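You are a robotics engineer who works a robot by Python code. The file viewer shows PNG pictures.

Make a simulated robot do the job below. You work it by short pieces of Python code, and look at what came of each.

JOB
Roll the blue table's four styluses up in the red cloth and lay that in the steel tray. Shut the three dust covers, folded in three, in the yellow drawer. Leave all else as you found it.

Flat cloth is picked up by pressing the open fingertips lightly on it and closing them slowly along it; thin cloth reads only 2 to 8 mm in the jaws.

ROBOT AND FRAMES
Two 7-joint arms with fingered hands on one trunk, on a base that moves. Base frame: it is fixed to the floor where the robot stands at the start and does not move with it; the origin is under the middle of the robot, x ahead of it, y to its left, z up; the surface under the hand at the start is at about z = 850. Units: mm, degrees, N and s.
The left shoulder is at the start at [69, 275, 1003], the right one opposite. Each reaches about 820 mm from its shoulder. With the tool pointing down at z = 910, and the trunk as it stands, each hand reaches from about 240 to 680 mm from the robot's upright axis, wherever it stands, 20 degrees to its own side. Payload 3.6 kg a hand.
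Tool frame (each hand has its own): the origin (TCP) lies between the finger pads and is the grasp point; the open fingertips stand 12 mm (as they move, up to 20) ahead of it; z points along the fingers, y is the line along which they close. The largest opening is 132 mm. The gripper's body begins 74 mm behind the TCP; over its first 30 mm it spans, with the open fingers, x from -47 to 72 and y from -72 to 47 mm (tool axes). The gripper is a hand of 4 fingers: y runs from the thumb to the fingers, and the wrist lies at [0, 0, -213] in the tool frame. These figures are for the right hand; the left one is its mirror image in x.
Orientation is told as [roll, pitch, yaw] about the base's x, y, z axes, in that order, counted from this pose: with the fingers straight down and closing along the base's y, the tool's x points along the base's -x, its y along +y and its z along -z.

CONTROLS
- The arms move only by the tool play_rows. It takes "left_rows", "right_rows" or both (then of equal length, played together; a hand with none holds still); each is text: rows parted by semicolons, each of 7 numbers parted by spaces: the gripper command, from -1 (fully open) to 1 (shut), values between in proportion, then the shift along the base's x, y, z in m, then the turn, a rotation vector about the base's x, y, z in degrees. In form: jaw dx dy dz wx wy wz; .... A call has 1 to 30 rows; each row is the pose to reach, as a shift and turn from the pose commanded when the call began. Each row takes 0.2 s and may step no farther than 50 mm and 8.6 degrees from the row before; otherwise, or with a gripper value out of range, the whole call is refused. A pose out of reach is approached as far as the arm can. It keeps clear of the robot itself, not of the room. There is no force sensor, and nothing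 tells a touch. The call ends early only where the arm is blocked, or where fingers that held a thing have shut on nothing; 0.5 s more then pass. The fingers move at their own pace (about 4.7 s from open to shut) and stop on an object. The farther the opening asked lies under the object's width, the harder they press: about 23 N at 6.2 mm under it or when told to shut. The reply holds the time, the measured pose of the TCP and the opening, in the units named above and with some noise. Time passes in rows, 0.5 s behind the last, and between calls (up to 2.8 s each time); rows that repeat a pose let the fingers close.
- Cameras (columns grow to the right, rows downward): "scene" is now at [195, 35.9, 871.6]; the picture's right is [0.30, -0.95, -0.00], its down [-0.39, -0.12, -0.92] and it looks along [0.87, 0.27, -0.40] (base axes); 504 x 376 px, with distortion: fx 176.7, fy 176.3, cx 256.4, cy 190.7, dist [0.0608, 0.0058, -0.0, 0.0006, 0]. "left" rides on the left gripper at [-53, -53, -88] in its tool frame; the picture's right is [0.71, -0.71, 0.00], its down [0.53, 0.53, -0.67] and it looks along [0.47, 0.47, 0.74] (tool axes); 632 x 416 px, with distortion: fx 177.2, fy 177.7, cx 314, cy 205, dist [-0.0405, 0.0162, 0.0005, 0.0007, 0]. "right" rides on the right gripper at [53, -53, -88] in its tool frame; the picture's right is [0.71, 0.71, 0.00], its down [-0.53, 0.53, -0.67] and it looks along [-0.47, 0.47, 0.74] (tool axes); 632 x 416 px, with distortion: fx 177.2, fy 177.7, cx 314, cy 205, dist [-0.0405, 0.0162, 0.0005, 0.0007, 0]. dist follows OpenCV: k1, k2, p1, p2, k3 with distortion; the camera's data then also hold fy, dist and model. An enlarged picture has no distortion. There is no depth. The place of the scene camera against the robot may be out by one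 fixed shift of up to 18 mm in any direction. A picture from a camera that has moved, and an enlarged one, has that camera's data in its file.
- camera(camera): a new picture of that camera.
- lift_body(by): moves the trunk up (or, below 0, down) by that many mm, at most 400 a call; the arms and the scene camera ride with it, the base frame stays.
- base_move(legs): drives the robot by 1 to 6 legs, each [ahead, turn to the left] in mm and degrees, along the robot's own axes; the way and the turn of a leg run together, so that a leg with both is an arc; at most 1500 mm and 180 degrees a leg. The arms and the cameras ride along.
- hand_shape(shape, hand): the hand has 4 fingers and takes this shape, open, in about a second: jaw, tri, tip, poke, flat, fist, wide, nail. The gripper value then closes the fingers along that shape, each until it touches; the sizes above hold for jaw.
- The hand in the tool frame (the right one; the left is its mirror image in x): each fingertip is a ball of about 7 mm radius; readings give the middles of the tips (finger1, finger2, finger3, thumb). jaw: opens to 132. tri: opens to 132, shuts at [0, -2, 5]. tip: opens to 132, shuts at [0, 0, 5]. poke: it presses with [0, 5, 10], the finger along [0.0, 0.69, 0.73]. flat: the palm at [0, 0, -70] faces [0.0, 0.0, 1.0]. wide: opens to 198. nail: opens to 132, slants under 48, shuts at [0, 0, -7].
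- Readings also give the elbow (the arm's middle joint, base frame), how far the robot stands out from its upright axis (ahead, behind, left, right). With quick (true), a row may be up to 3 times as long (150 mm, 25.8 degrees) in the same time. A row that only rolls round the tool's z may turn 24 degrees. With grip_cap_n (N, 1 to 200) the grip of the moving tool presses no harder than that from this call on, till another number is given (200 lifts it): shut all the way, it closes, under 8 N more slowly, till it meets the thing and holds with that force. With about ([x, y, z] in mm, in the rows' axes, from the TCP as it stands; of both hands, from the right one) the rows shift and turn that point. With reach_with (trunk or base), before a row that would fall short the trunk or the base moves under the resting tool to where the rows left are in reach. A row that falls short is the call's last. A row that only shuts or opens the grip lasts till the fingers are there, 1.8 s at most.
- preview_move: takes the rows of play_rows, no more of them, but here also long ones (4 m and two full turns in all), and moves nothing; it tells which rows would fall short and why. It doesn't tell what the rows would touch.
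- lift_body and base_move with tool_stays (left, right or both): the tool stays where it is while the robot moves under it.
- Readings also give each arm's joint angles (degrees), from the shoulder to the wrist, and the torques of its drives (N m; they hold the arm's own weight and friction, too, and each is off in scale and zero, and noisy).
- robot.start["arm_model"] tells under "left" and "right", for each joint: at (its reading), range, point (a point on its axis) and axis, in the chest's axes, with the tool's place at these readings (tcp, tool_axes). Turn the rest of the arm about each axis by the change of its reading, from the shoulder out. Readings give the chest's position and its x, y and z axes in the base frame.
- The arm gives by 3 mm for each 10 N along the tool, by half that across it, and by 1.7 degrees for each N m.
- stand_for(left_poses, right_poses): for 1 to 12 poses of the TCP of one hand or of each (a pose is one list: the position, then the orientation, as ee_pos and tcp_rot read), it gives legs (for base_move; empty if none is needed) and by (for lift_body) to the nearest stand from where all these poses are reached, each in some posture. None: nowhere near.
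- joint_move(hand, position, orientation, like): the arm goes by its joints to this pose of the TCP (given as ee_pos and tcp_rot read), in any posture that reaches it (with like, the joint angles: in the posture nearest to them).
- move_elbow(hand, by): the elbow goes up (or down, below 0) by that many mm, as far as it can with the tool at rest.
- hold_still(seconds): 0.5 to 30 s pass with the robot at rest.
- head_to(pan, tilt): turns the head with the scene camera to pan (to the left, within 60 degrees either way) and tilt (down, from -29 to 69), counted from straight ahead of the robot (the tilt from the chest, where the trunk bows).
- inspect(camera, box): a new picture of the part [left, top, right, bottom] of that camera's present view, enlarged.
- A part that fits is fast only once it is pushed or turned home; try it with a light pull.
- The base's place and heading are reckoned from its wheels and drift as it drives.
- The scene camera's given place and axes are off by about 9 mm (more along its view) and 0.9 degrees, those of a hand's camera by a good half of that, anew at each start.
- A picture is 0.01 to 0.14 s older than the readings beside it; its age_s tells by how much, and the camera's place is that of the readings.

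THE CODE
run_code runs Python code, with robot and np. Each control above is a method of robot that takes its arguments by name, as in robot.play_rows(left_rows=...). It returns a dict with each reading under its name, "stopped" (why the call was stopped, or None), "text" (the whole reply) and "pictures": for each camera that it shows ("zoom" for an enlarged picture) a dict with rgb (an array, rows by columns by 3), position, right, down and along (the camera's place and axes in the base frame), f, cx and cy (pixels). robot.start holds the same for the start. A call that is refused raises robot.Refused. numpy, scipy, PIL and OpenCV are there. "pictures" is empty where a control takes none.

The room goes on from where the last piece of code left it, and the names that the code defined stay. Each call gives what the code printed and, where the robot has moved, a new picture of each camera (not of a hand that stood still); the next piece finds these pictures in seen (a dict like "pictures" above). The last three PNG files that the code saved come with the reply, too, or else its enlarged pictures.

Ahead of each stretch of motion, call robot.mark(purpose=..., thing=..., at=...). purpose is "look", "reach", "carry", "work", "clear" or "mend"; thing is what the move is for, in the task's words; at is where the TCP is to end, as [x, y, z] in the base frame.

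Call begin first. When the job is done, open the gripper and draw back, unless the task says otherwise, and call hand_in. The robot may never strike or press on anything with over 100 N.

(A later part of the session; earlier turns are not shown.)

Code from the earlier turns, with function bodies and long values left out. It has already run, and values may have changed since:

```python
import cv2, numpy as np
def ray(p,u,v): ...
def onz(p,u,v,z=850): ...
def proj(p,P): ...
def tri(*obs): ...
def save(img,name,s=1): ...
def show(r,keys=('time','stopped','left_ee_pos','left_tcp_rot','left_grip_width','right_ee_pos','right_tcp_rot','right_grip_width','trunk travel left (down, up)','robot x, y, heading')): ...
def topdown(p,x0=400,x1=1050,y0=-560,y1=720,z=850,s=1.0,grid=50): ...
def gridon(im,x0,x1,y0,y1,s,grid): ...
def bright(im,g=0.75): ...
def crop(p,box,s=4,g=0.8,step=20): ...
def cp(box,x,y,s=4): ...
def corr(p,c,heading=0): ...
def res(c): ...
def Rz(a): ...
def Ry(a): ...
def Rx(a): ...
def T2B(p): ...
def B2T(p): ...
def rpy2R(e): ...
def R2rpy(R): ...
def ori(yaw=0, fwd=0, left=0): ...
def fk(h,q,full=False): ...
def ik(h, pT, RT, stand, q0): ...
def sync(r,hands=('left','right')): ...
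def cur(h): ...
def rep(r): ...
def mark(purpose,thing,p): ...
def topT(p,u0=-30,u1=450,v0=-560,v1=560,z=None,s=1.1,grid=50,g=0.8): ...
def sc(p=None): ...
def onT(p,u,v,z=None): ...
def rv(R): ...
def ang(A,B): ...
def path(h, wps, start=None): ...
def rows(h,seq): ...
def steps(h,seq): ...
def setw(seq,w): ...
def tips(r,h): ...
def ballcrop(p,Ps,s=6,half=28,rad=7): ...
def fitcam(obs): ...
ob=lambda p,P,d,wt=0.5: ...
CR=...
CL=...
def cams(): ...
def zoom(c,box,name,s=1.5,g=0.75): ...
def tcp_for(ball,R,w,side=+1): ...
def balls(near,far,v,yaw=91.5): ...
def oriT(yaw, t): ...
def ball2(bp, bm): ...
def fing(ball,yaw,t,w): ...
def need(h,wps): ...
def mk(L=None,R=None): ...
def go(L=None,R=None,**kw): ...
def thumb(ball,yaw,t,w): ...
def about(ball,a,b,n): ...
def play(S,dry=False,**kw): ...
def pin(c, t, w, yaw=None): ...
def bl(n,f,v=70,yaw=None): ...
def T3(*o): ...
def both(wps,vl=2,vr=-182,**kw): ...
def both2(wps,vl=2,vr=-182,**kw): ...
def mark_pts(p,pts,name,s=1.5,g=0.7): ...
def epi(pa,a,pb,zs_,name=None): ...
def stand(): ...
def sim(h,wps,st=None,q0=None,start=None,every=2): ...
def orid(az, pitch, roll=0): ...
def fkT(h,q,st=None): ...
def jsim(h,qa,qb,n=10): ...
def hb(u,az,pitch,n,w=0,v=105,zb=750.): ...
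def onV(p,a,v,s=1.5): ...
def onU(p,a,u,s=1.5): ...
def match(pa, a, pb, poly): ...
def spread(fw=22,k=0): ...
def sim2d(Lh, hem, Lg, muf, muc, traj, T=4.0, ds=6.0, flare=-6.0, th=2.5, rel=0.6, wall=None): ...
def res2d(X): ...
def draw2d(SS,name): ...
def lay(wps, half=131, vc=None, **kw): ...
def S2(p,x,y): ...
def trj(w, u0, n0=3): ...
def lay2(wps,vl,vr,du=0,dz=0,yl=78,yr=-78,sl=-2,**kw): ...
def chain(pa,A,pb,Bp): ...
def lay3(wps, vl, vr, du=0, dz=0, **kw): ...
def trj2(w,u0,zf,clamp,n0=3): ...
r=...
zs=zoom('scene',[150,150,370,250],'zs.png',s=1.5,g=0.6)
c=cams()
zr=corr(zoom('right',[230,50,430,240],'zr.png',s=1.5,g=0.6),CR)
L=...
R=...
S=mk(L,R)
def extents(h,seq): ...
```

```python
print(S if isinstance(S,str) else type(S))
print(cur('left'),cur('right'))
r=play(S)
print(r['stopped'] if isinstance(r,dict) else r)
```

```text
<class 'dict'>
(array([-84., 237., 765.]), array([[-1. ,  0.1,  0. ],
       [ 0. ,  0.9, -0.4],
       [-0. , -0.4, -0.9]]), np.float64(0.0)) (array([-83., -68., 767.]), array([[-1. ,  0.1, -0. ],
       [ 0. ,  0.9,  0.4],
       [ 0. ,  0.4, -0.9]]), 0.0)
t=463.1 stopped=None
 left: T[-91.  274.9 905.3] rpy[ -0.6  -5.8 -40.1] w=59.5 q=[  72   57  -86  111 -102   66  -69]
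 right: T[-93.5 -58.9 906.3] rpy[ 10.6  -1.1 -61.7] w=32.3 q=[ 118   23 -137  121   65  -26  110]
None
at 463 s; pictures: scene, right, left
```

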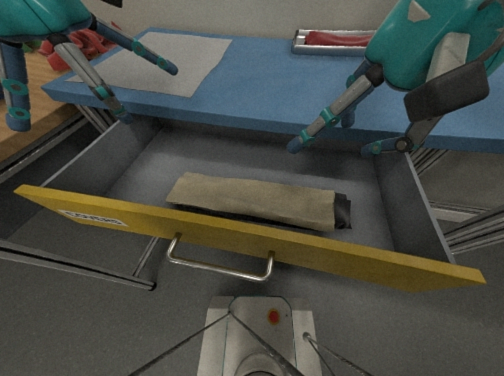

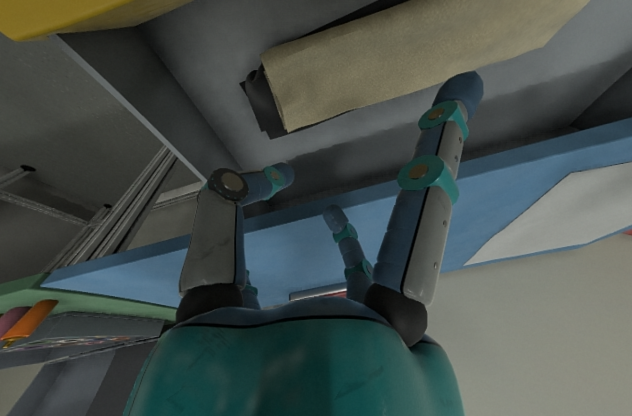

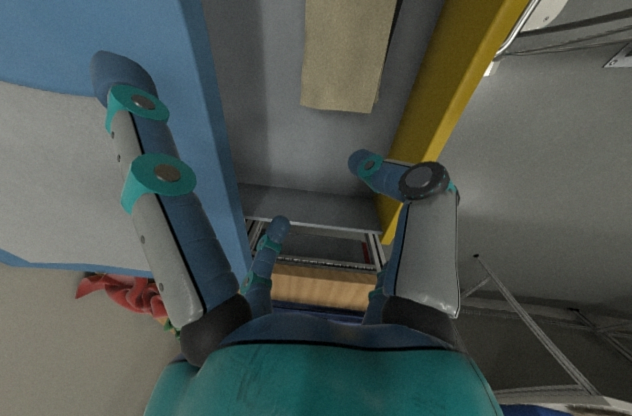

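```python
import inspect
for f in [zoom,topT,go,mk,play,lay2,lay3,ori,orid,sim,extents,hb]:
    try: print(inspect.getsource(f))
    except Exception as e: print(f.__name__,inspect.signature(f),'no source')
```

```text
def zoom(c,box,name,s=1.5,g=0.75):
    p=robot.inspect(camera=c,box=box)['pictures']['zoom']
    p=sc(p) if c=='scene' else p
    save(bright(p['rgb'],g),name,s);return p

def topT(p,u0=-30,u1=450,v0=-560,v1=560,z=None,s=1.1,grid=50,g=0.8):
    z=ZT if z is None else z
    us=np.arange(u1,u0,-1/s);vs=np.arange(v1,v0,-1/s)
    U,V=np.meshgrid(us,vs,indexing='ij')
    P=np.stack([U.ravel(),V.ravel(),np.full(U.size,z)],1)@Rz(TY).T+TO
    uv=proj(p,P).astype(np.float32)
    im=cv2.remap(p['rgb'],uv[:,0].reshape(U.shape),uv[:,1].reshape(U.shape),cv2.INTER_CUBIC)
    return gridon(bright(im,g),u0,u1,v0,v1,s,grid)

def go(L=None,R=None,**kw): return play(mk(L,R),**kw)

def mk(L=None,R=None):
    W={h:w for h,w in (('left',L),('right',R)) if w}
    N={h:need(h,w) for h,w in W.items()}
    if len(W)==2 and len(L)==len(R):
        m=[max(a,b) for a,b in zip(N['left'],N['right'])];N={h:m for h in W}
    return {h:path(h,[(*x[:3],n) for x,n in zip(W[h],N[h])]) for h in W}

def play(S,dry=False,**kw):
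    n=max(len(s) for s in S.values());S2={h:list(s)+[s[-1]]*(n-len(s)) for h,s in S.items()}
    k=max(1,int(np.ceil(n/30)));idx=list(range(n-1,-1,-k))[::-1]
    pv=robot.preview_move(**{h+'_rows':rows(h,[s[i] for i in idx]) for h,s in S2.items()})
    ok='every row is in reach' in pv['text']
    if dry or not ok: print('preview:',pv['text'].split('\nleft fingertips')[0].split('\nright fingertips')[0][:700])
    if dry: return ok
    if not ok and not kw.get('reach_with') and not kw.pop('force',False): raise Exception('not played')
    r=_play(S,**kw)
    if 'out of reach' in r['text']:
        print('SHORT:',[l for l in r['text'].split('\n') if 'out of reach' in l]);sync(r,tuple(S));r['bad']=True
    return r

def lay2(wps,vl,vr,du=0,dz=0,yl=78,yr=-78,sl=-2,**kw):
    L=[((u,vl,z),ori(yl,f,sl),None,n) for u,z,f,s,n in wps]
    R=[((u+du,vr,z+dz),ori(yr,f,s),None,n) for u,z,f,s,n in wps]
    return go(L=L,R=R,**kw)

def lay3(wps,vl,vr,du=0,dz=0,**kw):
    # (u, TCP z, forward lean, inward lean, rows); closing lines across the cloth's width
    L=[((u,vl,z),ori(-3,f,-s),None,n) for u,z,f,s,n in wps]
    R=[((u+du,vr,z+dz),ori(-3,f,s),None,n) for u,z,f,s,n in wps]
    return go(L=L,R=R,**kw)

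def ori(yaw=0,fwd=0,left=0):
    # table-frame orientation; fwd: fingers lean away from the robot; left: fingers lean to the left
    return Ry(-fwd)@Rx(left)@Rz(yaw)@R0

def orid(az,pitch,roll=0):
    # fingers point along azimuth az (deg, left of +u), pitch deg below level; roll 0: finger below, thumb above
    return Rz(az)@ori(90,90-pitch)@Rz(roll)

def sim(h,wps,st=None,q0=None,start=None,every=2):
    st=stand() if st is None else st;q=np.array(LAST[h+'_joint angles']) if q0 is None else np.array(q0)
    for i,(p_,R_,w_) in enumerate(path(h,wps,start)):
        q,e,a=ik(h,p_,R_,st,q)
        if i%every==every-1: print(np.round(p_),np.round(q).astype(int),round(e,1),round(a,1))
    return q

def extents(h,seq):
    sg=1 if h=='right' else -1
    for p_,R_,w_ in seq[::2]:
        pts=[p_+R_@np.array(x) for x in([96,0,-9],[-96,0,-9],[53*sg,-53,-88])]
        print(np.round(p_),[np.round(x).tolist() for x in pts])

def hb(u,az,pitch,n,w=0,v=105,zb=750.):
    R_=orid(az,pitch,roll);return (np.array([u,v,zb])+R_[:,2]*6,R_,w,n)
at 463 s; pictures: none, as the robot has not moved
```

```python
pz1=zoom('scene',[140,150,380,250],'z1')
pz2=zoom('scene',[40,10,260,130],'z2')
pz3=zoom('right',[200,0,480,170],'z3')
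```

```text
Traceback (most recent call last):
  File "code192", line 1, in <module>
    pz1=zoom('scene',[140,150,380,250],'z1')
  File "code18", line 7, in zoom
    save(bright(p['rgb'],g),name,s);return p
    ~~~~^^^^^^^^^^^^^^^^^^^^^^^^^^^
  File "code2", line 34, in save
    im.save(name)
    ~~~~~~~^^^^^^
ValueError: unknown file extension:
at 463 s; pictures: 765_zoom.png
```

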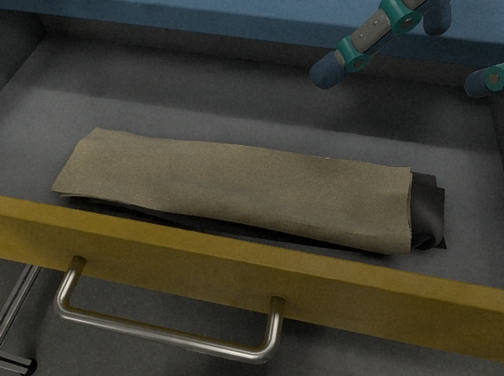

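```python
pz2=zoom('scene',[40,10,260,130],'z2.png')
pz3=zoom('right',[200,0,480,170],'z3.png')
c=cams()
print(type(c), c.keys() if isinstance(c,dict) else len(c))
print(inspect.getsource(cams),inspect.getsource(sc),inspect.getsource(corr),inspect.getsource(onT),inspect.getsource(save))
```

```text
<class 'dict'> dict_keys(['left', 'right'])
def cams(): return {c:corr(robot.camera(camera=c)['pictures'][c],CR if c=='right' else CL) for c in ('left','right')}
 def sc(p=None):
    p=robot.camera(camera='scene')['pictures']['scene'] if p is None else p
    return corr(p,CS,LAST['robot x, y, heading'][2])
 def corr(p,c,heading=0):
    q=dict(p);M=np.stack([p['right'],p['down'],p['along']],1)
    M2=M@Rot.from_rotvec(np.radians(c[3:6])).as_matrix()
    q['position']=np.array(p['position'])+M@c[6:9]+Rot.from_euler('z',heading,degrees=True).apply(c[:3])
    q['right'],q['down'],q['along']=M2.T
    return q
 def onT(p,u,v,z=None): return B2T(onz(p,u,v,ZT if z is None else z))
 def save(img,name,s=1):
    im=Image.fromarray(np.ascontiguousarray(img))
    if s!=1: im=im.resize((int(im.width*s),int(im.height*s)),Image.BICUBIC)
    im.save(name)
at 463 s; pictures: z2.png, z3.png
```

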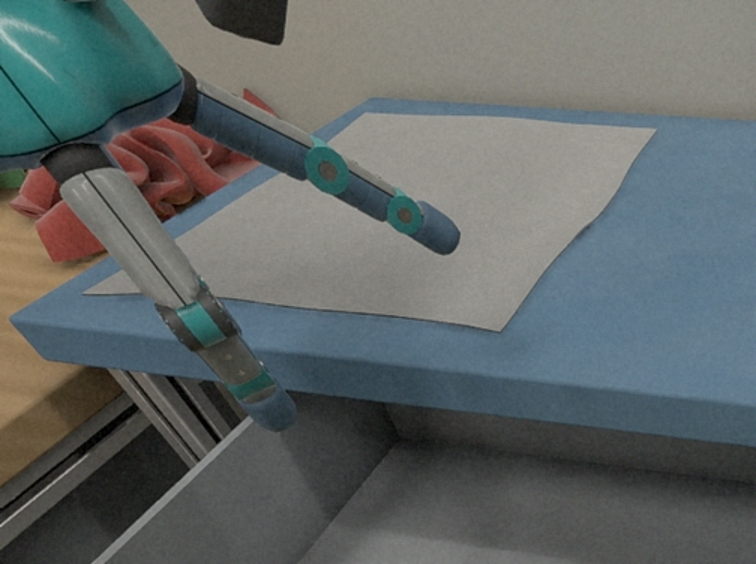

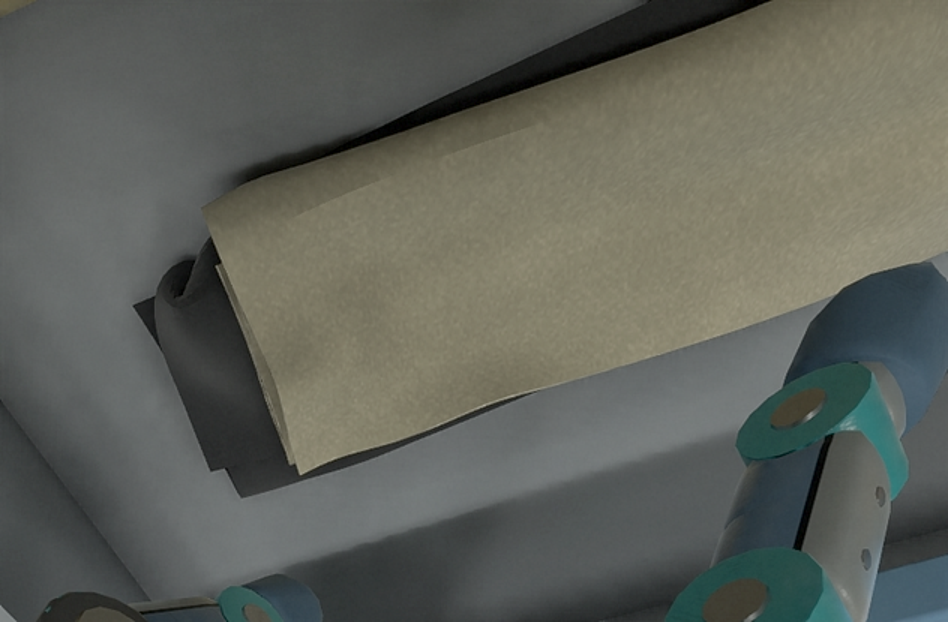

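```python
for nm,(x,y) in dict(nl=(81,294),nr=(501,332),fr=(657,128),fl=(364,113),tblcorner=(11,319),tblback=(371,98)).items():
    print(nm,np.round(onT(pz2,x/1.5,y/1.5,850)))
ps=sc()
save(topT(ps,-60,450,150,600,z=850,s=1.6),'top.png')
pzs=zoom('scene',[140,150,380,250],'z1.png')
pzl=zoom('left',[260,0,440,130],'z4.png')
```

```text
nl [ 36. 503. 850.]
nr [ 39. 231. 850.]
fr [385. 232. 850.]
fl [379. 505. 850.]
tblcorner [  2. 521. 850.]
tblback [420. 521. 850.]
at 463 s; pictures: top.png, z1.png, z4.png
```

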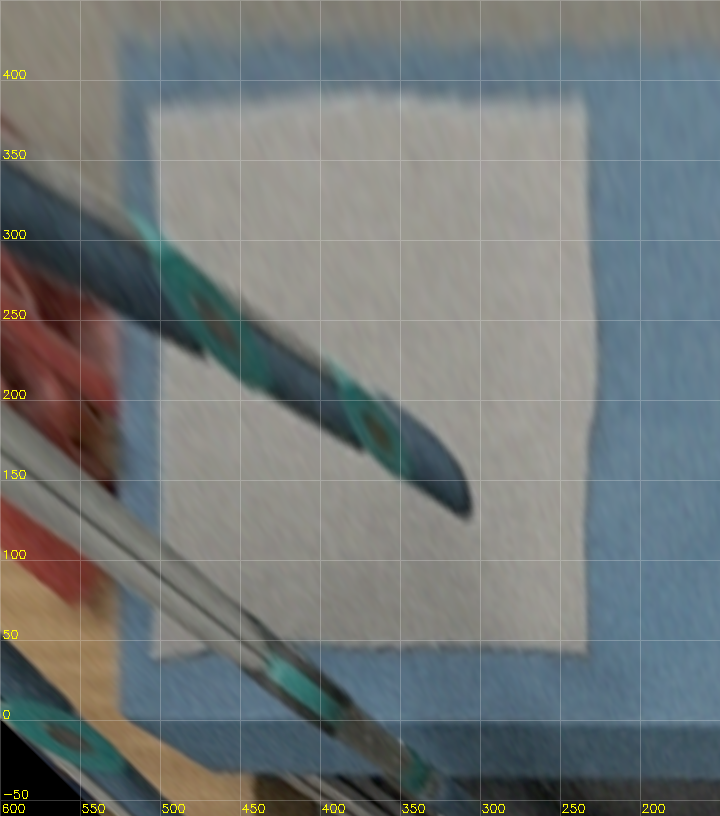

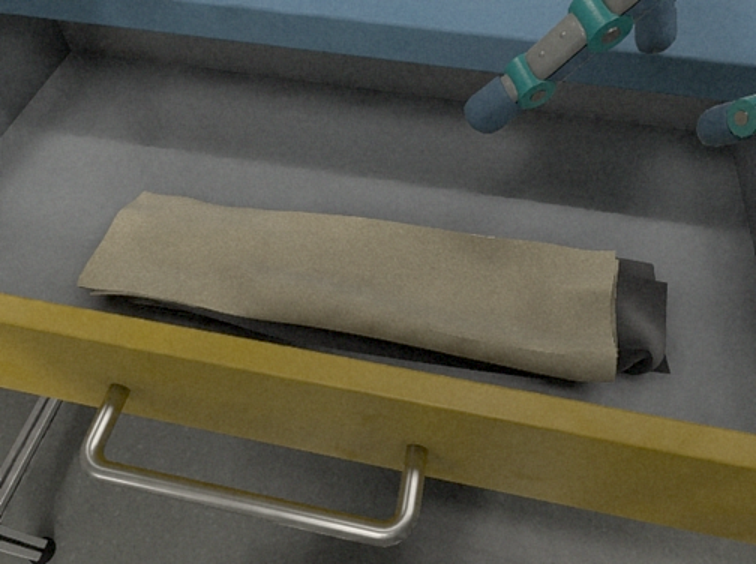

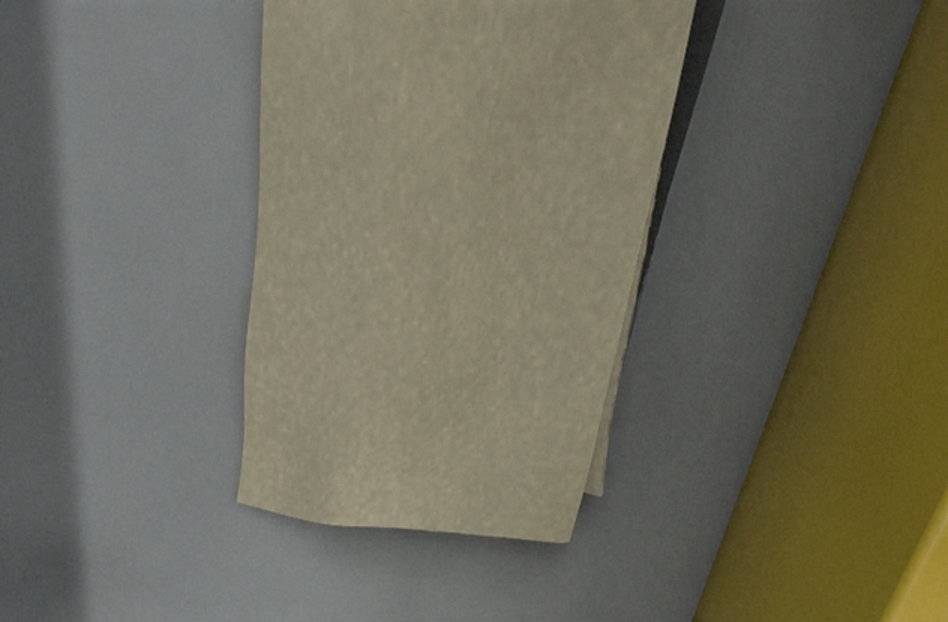

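```python
import linecache
ks=[k for k in linecache.cache if k.startswith('code')]
ks.sort(key=lambda k:int(k[4:]))
print(len(ks),ks[-5:])
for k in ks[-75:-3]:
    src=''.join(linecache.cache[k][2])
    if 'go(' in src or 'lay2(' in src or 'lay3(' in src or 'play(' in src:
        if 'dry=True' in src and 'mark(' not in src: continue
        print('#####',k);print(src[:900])
```

```text
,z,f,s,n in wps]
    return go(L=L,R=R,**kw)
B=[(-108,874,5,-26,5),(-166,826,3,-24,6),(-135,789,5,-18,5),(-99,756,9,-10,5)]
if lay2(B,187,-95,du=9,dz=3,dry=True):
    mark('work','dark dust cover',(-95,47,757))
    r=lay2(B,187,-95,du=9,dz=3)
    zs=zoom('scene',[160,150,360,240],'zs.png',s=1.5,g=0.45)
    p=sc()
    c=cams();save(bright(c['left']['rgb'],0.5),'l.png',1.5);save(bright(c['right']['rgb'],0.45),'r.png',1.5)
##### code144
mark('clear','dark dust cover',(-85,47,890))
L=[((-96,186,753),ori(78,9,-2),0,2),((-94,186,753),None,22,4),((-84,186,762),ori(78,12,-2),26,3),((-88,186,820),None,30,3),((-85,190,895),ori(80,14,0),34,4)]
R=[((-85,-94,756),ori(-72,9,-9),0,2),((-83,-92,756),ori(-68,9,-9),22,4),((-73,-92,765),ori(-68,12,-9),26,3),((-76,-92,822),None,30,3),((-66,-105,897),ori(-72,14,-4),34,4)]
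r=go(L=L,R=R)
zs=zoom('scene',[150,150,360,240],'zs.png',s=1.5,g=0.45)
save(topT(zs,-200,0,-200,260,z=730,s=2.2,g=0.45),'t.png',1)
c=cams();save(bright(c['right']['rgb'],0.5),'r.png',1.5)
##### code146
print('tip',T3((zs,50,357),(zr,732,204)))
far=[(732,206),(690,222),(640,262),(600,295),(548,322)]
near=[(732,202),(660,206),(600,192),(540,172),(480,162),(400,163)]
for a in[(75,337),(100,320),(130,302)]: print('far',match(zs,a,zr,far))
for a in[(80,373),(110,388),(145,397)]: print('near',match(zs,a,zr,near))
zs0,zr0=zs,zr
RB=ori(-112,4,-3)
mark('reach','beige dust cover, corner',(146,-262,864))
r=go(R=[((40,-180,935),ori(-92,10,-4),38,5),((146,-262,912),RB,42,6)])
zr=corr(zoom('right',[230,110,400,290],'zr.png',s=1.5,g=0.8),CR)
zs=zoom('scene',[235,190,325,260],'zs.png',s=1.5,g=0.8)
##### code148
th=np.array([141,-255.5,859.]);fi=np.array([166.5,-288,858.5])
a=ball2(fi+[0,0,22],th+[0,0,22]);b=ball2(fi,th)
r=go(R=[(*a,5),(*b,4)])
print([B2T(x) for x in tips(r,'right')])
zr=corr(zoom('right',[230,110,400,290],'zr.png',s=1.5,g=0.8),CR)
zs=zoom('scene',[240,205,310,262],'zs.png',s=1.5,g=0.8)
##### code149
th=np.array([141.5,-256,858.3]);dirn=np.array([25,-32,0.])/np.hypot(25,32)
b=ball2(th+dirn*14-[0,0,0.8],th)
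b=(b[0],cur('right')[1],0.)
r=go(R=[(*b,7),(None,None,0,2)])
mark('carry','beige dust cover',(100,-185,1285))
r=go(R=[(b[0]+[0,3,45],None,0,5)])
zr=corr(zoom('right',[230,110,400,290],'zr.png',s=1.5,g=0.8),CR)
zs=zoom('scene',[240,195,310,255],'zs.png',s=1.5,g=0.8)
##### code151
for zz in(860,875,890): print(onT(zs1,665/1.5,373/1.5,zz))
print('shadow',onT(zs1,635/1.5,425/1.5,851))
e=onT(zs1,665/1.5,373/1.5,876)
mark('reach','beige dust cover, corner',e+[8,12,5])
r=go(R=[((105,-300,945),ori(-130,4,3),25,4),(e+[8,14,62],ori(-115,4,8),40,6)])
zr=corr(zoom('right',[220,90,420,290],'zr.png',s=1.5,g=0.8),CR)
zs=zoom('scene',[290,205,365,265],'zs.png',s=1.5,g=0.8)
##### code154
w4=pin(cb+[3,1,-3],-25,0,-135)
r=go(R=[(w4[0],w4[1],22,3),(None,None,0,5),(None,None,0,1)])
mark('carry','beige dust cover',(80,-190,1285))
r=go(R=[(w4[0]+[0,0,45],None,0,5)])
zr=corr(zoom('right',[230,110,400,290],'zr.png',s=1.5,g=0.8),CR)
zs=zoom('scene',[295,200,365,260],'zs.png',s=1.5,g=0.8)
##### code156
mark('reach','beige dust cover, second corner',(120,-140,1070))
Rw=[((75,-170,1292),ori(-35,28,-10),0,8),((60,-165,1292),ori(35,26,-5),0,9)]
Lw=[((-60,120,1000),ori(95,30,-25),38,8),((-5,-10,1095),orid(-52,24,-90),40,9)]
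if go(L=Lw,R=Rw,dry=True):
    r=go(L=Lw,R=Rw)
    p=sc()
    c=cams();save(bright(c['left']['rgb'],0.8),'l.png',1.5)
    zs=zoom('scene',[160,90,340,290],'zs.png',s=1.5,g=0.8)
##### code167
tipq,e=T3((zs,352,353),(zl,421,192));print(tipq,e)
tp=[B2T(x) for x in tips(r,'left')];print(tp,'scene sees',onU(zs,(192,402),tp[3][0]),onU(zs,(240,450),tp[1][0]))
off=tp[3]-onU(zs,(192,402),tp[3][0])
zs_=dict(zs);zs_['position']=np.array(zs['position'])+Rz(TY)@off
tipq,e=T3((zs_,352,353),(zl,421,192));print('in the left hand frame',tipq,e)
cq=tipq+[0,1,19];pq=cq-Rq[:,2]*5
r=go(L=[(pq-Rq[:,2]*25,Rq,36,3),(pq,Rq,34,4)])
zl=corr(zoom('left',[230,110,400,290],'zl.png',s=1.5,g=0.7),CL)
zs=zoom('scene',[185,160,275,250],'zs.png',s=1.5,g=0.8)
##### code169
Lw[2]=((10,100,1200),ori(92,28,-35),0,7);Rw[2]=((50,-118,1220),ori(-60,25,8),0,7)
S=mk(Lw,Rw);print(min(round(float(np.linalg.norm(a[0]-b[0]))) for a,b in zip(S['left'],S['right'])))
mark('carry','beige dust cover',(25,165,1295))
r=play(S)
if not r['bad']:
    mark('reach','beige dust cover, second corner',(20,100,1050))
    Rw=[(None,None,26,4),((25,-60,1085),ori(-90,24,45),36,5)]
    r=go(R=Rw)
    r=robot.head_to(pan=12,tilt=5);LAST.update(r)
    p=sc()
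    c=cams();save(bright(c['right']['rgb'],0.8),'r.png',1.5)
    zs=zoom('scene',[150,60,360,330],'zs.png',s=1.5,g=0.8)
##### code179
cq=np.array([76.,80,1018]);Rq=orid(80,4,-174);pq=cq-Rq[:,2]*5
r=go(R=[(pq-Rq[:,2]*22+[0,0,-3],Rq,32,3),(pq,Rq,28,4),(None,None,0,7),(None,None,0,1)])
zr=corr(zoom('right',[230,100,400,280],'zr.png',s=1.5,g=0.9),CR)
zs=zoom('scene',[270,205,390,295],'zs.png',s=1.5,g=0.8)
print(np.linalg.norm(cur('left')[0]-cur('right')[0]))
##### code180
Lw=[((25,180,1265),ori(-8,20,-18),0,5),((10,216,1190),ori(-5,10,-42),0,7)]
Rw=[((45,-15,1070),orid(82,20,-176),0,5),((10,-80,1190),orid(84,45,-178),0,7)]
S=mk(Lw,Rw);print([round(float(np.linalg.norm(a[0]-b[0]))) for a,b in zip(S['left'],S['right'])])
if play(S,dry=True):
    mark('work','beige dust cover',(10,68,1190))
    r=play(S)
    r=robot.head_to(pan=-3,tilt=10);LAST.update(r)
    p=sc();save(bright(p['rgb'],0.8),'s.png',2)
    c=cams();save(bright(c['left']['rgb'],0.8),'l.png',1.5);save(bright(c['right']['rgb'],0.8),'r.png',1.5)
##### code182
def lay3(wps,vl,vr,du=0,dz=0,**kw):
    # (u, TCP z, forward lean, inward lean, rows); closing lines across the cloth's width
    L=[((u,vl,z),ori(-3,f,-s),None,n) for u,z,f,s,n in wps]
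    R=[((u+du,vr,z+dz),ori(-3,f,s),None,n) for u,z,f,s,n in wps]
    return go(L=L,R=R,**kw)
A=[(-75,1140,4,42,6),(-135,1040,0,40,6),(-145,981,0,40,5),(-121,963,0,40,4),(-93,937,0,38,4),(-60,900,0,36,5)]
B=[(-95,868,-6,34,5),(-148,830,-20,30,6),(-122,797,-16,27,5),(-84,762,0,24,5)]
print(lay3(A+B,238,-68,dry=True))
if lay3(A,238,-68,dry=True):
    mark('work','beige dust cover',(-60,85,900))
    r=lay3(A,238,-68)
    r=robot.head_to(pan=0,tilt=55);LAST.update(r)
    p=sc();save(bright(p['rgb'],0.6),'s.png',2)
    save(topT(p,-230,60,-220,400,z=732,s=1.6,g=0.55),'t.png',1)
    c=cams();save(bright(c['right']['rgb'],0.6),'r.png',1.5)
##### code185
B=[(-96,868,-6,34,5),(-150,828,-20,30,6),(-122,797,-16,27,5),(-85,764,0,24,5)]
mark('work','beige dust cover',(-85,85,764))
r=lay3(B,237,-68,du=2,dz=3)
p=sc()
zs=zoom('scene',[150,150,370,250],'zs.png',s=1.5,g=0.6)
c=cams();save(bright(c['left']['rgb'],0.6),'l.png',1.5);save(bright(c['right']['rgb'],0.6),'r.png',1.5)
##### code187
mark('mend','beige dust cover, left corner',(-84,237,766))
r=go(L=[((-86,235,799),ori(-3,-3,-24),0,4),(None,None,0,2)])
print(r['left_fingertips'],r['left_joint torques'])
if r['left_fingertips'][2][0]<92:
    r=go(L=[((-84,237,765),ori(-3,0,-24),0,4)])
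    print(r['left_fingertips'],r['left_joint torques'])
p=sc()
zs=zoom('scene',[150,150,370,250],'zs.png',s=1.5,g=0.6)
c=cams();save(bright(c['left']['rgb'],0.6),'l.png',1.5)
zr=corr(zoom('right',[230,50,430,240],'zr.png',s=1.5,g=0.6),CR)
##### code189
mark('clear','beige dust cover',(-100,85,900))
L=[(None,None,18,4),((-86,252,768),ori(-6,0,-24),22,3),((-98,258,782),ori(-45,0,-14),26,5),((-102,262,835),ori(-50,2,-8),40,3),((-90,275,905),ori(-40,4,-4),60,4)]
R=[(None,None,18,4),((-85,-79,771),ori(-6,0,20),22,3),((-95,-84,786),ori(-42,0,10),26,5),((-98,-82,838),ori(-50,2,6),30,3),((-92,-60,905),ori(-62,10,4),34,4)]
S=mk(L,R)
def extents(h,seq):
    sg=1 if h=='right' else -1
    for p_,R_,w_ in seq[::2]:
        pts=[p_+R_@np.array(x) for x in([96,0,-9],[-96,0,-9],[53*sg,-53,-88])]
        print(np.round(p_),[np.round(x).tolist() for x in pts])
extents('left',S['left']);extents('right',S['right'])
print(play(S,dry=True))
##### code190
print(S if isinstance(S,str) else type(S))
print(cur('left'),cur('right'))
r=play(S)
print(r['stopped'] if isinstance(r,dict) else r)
at 463 s; pictures: none, as the robot has not moved
```

```python
def sco(h,up,lean,w,az=None,rl=None):
    # thumb near and below; up: centre of the upper (finger) tip
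    sg=1 if h=='right' else -1
    az=12*sg if az is None else az; rl=5*sg if rl is None else rl
    R_=Rz(az)@ori(-90,lean)@Rz(rl)
    return tcp_for(up,R_,w,+1),R_,w
for h in('left','right'):
    p_,R_,w_=sco(h,(15,100,858),35,17)
    print(h,p_,[np.round(p_+R_@np.array(x)).tolist() for x in([96,0,-9],[-96,0,-9],[0,-w_/2-7,5])])
Rd=Rz(-8)@ori(-90,35)
def th_(b,R_,w): return tcp_for(b,R_,w,-1),R_,w
Lw=[((60,268,925),Rz(-8)@ori(-70,20),40,6),(*th_((174,262,880),Rd,36),5),(*th_((174,262,857),Rd,36),4),(*th_((127,122,857),Rz(-4)@Rd,36),10),
    (*sco('left',(20,352,900),38,26),9),(*sco('left',(15,352,858),38,22),4),((-10,300,1000),ori(-102,30),0,6),((-25,200,1195),ori(-102,25),0,8),((-175,195,1100),ori(-102,4),0,8),((-60,195,960),ori(-102,6),0,8),((-185,195,880),ori(-102,0),0,8),((-75,195,780),ori(-102,9),0,8)]
q=sim('left',Lw,every=4)
print(go(L=Lw,dry=True))
Rw=[(*sco('right',(20,112,900),38,26),9),(*sco('right',(15,112,858),38,22),4),((-10,60,1000),ori(-78,30),0,6),((-25,-40,1195),ori(-78,25),0,8),((-175,-45,1100),ori(-78,4),0,8),((-60,-45,960),ori(-78,6),0,8),((-185,-45,880),ori(-78,0),0,8),((-75,-45,780),ori(-78,9),0,8)]
q=sim('right',Rw,every=4)
print(go(R=Rw,dry=True))
print('side wall top',onV(ps,(60,165),390,1),onV(ps,(100,133),390,1))
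```

```text
left [ -0.5 101.9 853.2] [[8.0, 198.0, 856.0], [-19.0, 8.0, 865.0], [-10.0, 103.0, 840.0]]
right [ -0.5  98.1 853.2] [[-19.0, 192.0, 865.0], [8.0, 2.0, 856.0], [-10.0, 97.0, 840.0]]
[  4. 271. 921.] [  76   49  -87   96 -106   61  -97] 0.0 0.0
[125. 264. 918.] [  77   37  -88   72 -109   48 -128] 0.0 0.0
[191. 260. 892.] [  74   25  -87   46 -105   37 -152] 0.0 0.0
[191. 256. 875.] [  73   22  -87   43 -105   36 -153] 0.0 0.0
[177. 189. 875.] [  75   19  -89   48 -113   38 -140] 0.0 0.0
[152. 122. 875.] [  76   15  -91   55 -120   41 -129] 0.0 0.0
[ 98. 179. 880.] [  73   32  -91   80 -133   44 -114] 0.0 0.0
[ 19. 324. 890.] [  66   60  -92  103 -142   37 -111] 0.0 0.0
[ -1. 354. 871.] [  62   64  -92  104 -146   33 -110] 0.0 0.0
[ -4. 345. 879.] [  64   63  -92  106 -144   38 -111] 0.0 0.0
[ -10.  300. 1000.] [  84   63  -91  117 -121   58 -119] 0.0 0.0
[ -16.  241. 1122.] [  98   60  -84  116 -101   71 -121] 0.0 0.0
[ -25.  200. 1195.] [ 107   55  -79  110  -88   79 -123] 0.0 0.0
[-103.  196. 1162.] [ 106   58  -79  120  -79   81 -117] 0.0 0.0
[-175.  195. 1100.] [ 101   58  -81  131  -77   79 -109] 0.0 0.0
[-118.  195. 1029.] [  94   51  -88  120  -89   74 -114] 0.0 0.0
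[-60. 195. 960.] [  87   44  -92  106  -96   69 -121] 0.0 0.0
[-122.  195.  918.] [  83   45  -96  116 -103   67 -111] 0.0 0.0
[-185.  195.  880.] [  78   44  -99  123 -110   67 -103] 0.0 0.0
[-134.  195.  823.] [  73   39 -102  110 -118   61 -107] 0.0 0.0
[-75. 195. 780.] [  70   32 -102   93 -119   55 -114] 0.0 0.0
preview: every row is in reach
True
[-47.  22. 901.] [ 112   15 -129  109   59  -39  127] 0.0 0.0
[ -1. 105. 894.] [ 108    2 -126   89   58  -49  135] 0.0 0.0
[ -1. 110. 857.] [ 102   -2 -128   83   55  -49  137] 0.0 0.0
[ -6.  92. 907.] [ 110    4 -125   91   66  -49  128] 0.0 0.0
[ -11.   48. 1027.] [ 124   20 -118  104   85  -52  107] 0.0 0.0
[ -17.  -14. 1151.] [ 134   40 -114  113  100  -58   89] 0.0 0.0
[ -34.  -41. 1192.] [ 137   48 -111  115  108  -63   81] 0.0 0.0
[-130.  -44. 1147.] [ 136   48 -107  126  117  -60   88] 0.0 0.0
[-170.  -45. 1085.] [ 131   42 -110  132  112  -51   96] 0.0 0.0
[ -96.  -45. 1009.] [ 120   37 -118  121  101  -46   91] 0.0 0.0
[-65. -45. 948.] [ 112   33 -123  113   95  -42   91] 0.0 0.0
[-145.  -45.  909.] [ 110   26 -123  122   81  -40  112] 0.0 0.0
[-181.  -45.  868.] [ 103   21 -124  122   71  -41  122] 0.0 0.0
[-115.  -45.  808.] [  96   18 -129  108   66  -39  118] 0.0 0.0
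preview: every row is in reach
True
side wall top [-151.1  390.   812.9] [-59.8 390.  811.1]
at 463 s; pictures: scene
```

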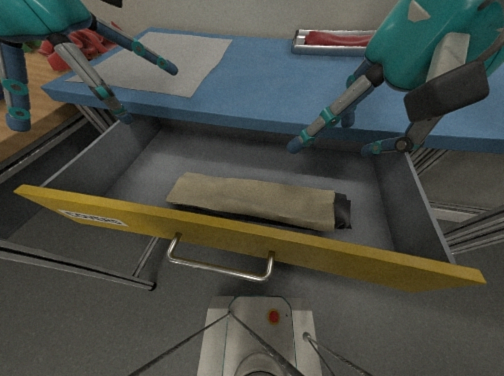

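```python
def sco(h,up,lean,w,az=None,rl=None):
    sg=1 if h=='right' else -1
    az=12*sg if az is None else az; rl=-5*sg if rl is None else rl
    R_=Rz(az)@ori(-90,lean)@Rz(rl)
    return tcp_for(up,R_,w,+1),R_,w
Rd=Rz(-8)@ori(-90,33)
Lw=[((50,270,925),Rz(-8)@ori(-66,18),44,6),(*th_((170,262,882),Rd,36),6),(*th_((172,261,856.6),Rd,36),4)]
S=mk(Lw,None)
print(min(min((p_+R_@np.array(x))[2] for x in([96,0,-9],[-96,0,-9])) for p_,R_,w_ in S['left']))
mark('reach','grey dust cover',Lw[-1][0])
r=play(S)
print(r['left_fingertips'],r['left_joint torques'],[np.round(B2T(x),1) for x in tips(r,'left')])
zl=corr(zoom('left',[200,90,430,300],'zl.png',s=1.5,g=0.9),CL)
zs=zoom('scene',[60,10,260,130],'zs.png',s=1.5,g=0.8)
```

```text
881.9573638266118
t=466.6 stopped=None
 left: T[189.3 258.5 874.6] rpy[ 32.8   0.1 -98. ] w=36.2 q=[  73   23  -85   42 -104   38 -156]
 right: T[-93.4 -59.  906.3] rpy[ 10.5  -1.1 -61.7] w=32.3 q=[ 118   23 -137  121   65  -26  110]
[[-91.6, 0.6, -6.6], [-0.2, 23.3, 5.7], [96.2, 0.5, -9.0], [0.2, -24.8, 5.2]] [18.75, 4.89, 3.82, -0.04, -0.13, -0.34, 0.07] [array([173.5, 168.2, 880.3]), array([211.7, 255.1, 882.4]), array([198.2, 354.4, 882.6]), array([171.4, 261.2, 856.8])]
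at 467 s; pictures: scene, left, zl.png, zs.png
```

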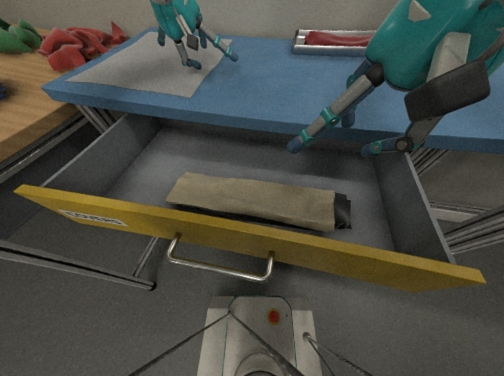

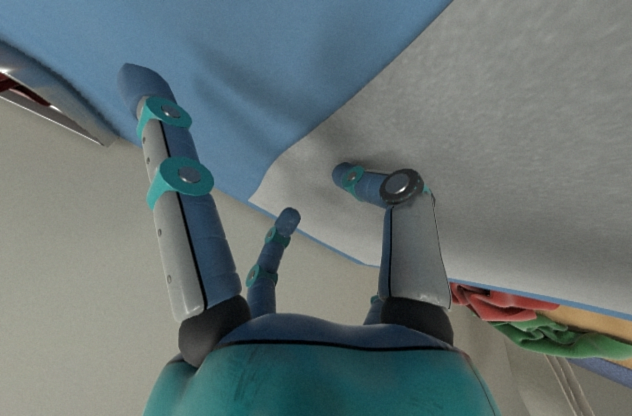

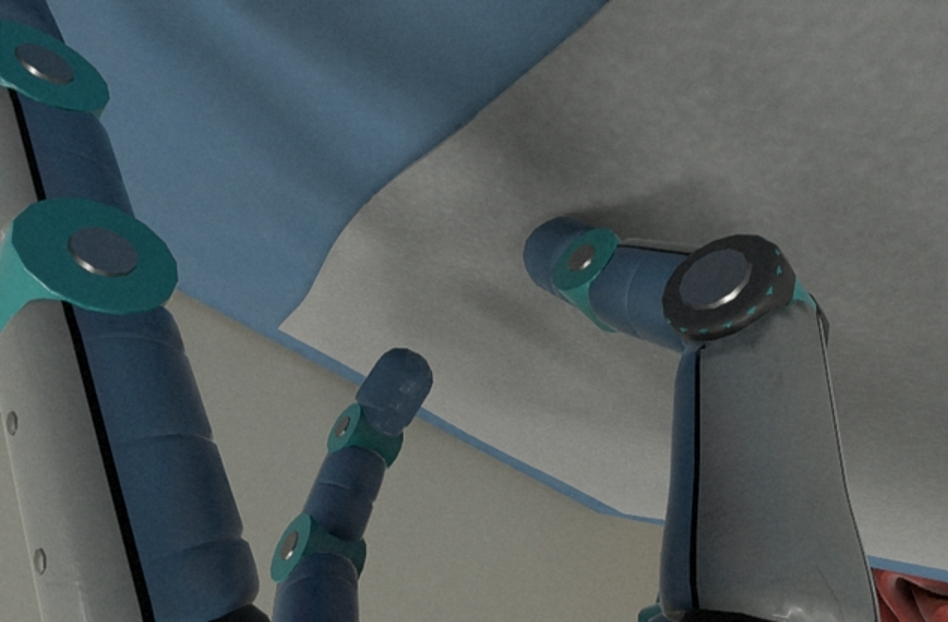

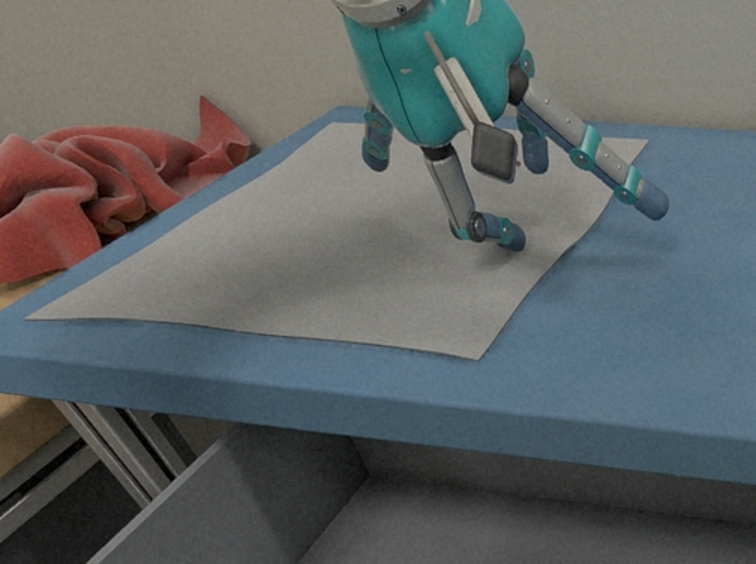

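```python
zs2=zoom('scene',[175,50,215,80],'zs.png',s=1.5,g=0.8)
zl2=corr(zoom('left',[315,145,395,200],'zl.png',s=1.5,g=0.9),CL)
```

```text
at 467 s; pictures: zs.png, zl.png
```

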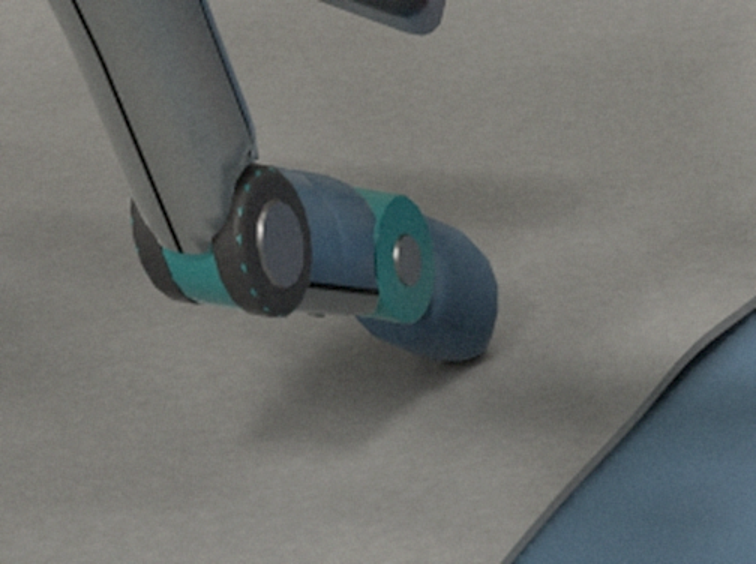

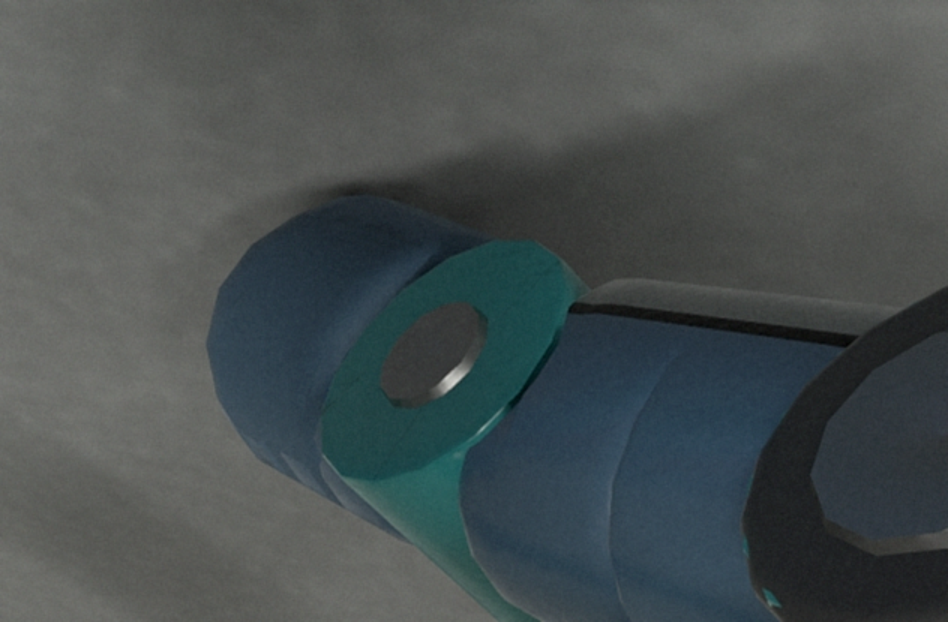

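```python
Lw=[(*th_((171,258,855.4),Rd,36),2),(*th_((125,121,855.8),Rz(-1)@Rd,36),12)]
mark('carry','grey dust cover',Lw[-1][0])
r=go(L=Lw)
print(r['left_fingertips'],r['left_joint torques'],[np.round(B2T(x),1) for x in tips(r,'left')])
zs=zoom('scene',[70,10,320,150],'zs.png',s=1.5,g=0.8)
save(topT(zs,-60,420,30,520,z=850,s=1.6),'top.png')
c=cams();save(bright(c['left']['rgb'],0.8),'l.png',1.5)
```

```text
t=469.7 stopped=None
 left: T[141.7 117.5 873.9] rpy[ 33.    0.3 -99. ] w=36.2 q=[  77   15  -91   57 -121   45 -124]
 right: T[-93.4 -59.2 906.3] rpy[ 10.5  -1.1 -61.7] w=32.3 q=[ 118   23 -137  121   65  -26  110]
[[-91.6, 0.6, -6.6], [-0.2, 23.3, 5.7], [96.2, -0.7, -10.1], [0.2, -24.8, 5.2]] [17.64, 4.09, 4.37, -0.12, -0.28, -0.1, 0.05] [array([124.3,  27.5, 879.3]), array([164. , 113.7, 881.8]), array([150.7, 213.4, 882.5]), array([124. , 120.6, 856. ])]
at 470 s; pictures: scene, left, zs.png, top.png, l.png
```

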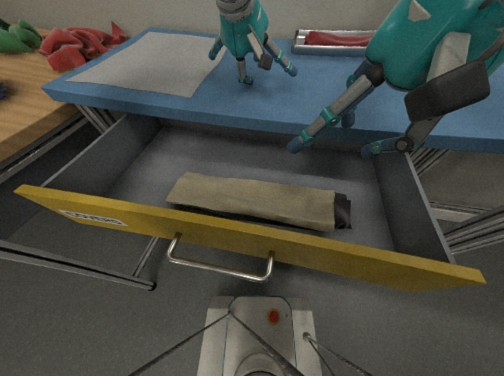

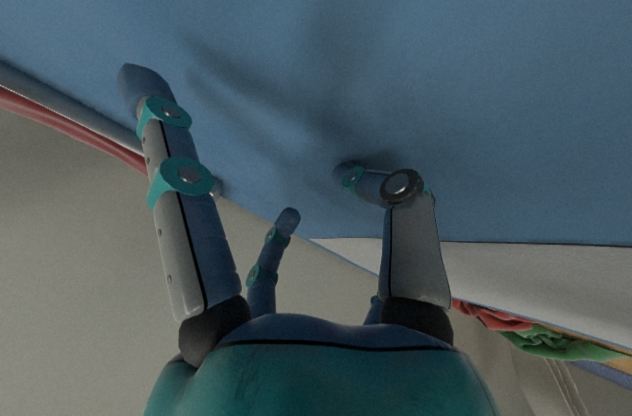

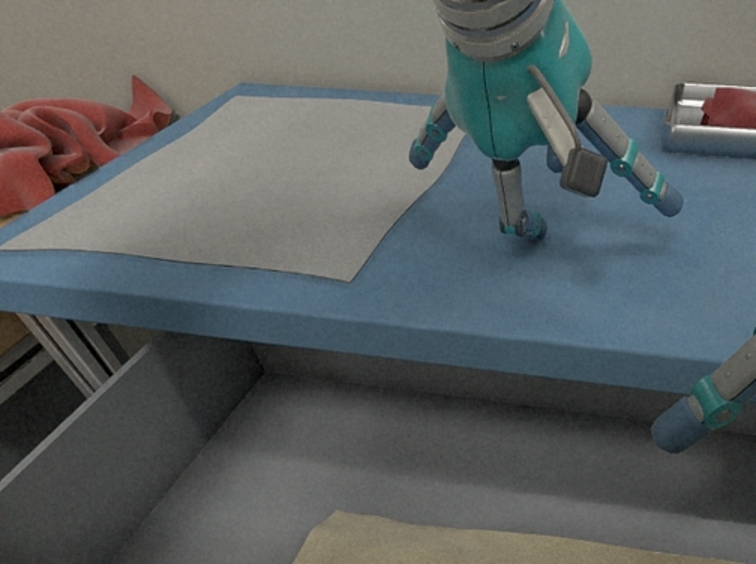

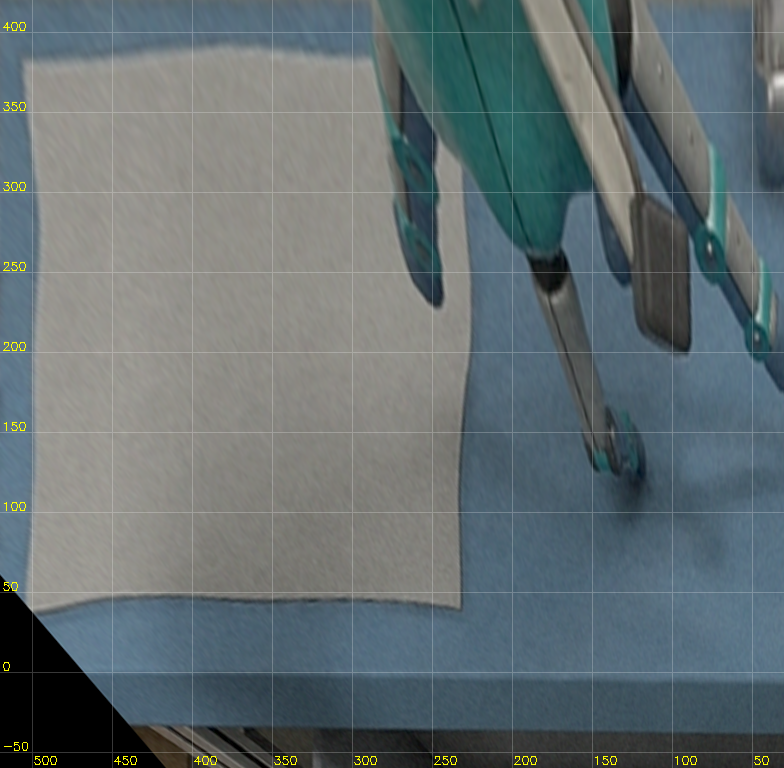

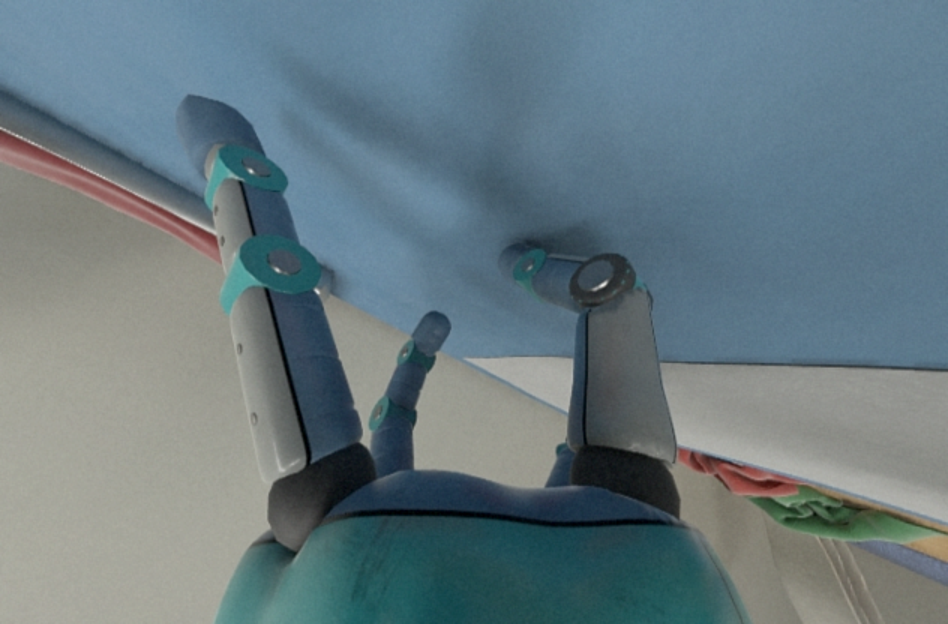

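```python
zs2=zoom('scene',[228,65,268,95],'zs.png',s=1.5,g=0.8)
zl2=corr(zoom('left',[315,140,395,195],'zl.png',s=1.5,g=0.7),CL)
```

```text
at 470 s; pictures: zs.png, zl.png
```

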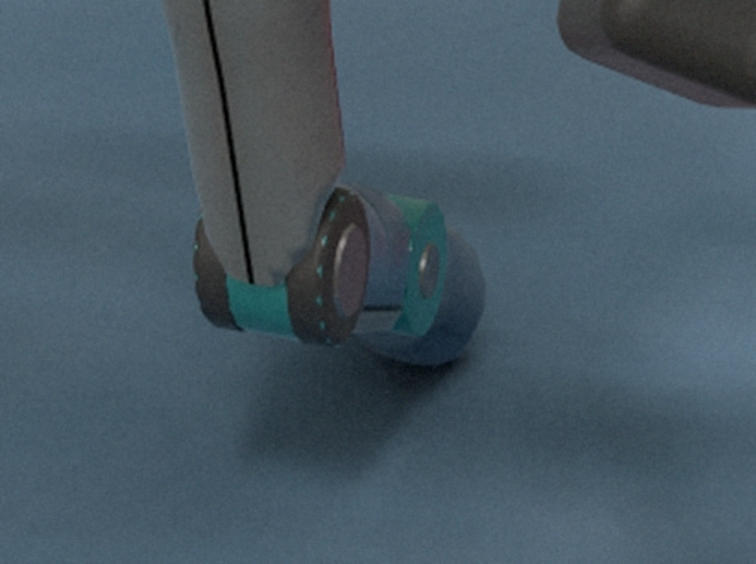

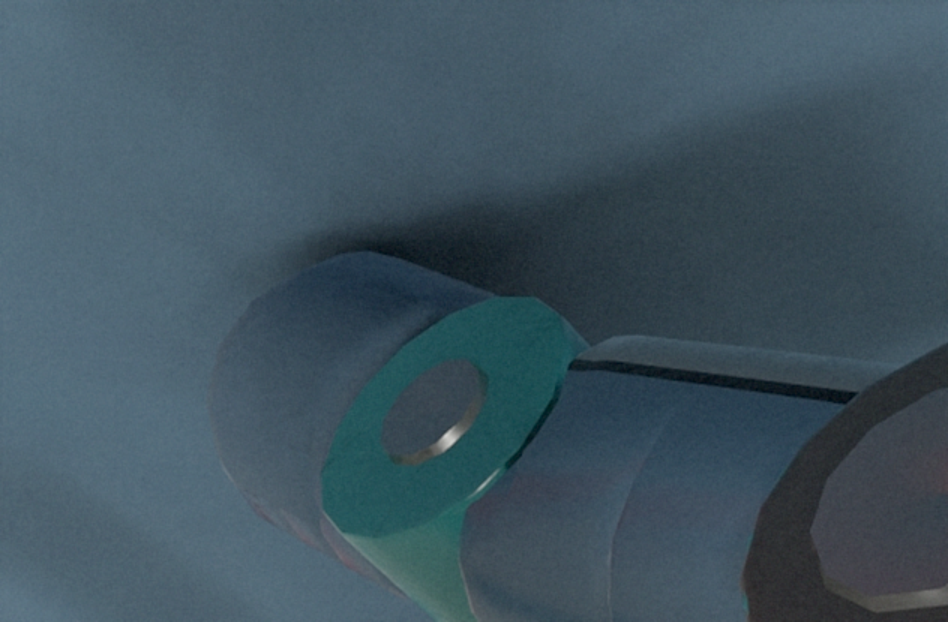

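```python
mark('mend','grey dust cover',th_((174,275,853),Rd,36)[0])
r=go(L=[(*th_((135,150,872),Rd,36),2),(*th_((172,268,874),Rd,36),4),(*th_((176,278,862),Rd,36),2)])
print(r['left_fingertips'],r['left_joint torques'],[np.round(B2T(x),1) for x in tips(r,'left')][3])
r=go(L=[(*th_((176,278,853.2),Rd,36),3),(*th_((170,260,853.2),Rd,36),4)])
print(r['left_fingertips'],r['left_joint torques'],[np.round(B2T(x),1) for x in tips(r,'left')][3])
zs=zoom('scene',[70,10,320,150],'zs.png',s=1.5,g=0.8)
save(topT(zs,-60,420,130,520,z=850,s=1.6),'top.png')
```

```text
t=471.8 stopped=None
 left: T[192.8 275.7 879.4] rpy[ 32.6   0.  -98.1] w=36.2 q=[  73   24  -85   40 -100   38 -161]
 right: T[-93.5 -58.9 906.3] rpy[ 10.5  -1.1 -61.7] w=32.3 q=[ 118   23 -137  121   65  -26  110]
[[-91.6, 0.6, -6.6], [-0.2, 23.3, 5.7], [96.2, -0.7, -10.1], [0.2, -24.8, 5.2]] [19.45, 5.59, 3.46, 0.22, -0.17, -0.28, 0.09] [174.9 278.4 861.7]
t=473.7 stopped=None
 left: T[187.  257.6 871.8] rpy[ 32.6   0.1 -98.2] w=36.2 q=[  74   23  -87   43 -103   38 -155]
 right: T[-93.5 -59.  906.3] rpy[ 10.5  -1.1 -61.7] w=32.3 q=[ 118   23 -137  121   65  -26  110]
[[-91.6, 0.6, -6.6], [-0.2, 23.3, 5.7], [96.2, -0.7, -10.1], [0.3, -23.2, 5.2]] [16.69, 3.35, 3.58, 0.31, 0.25, -0.05, 0.02] [170.5 260.4 854.9]
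at 474 s; pictures: scene, left, zs.png, top.png
```

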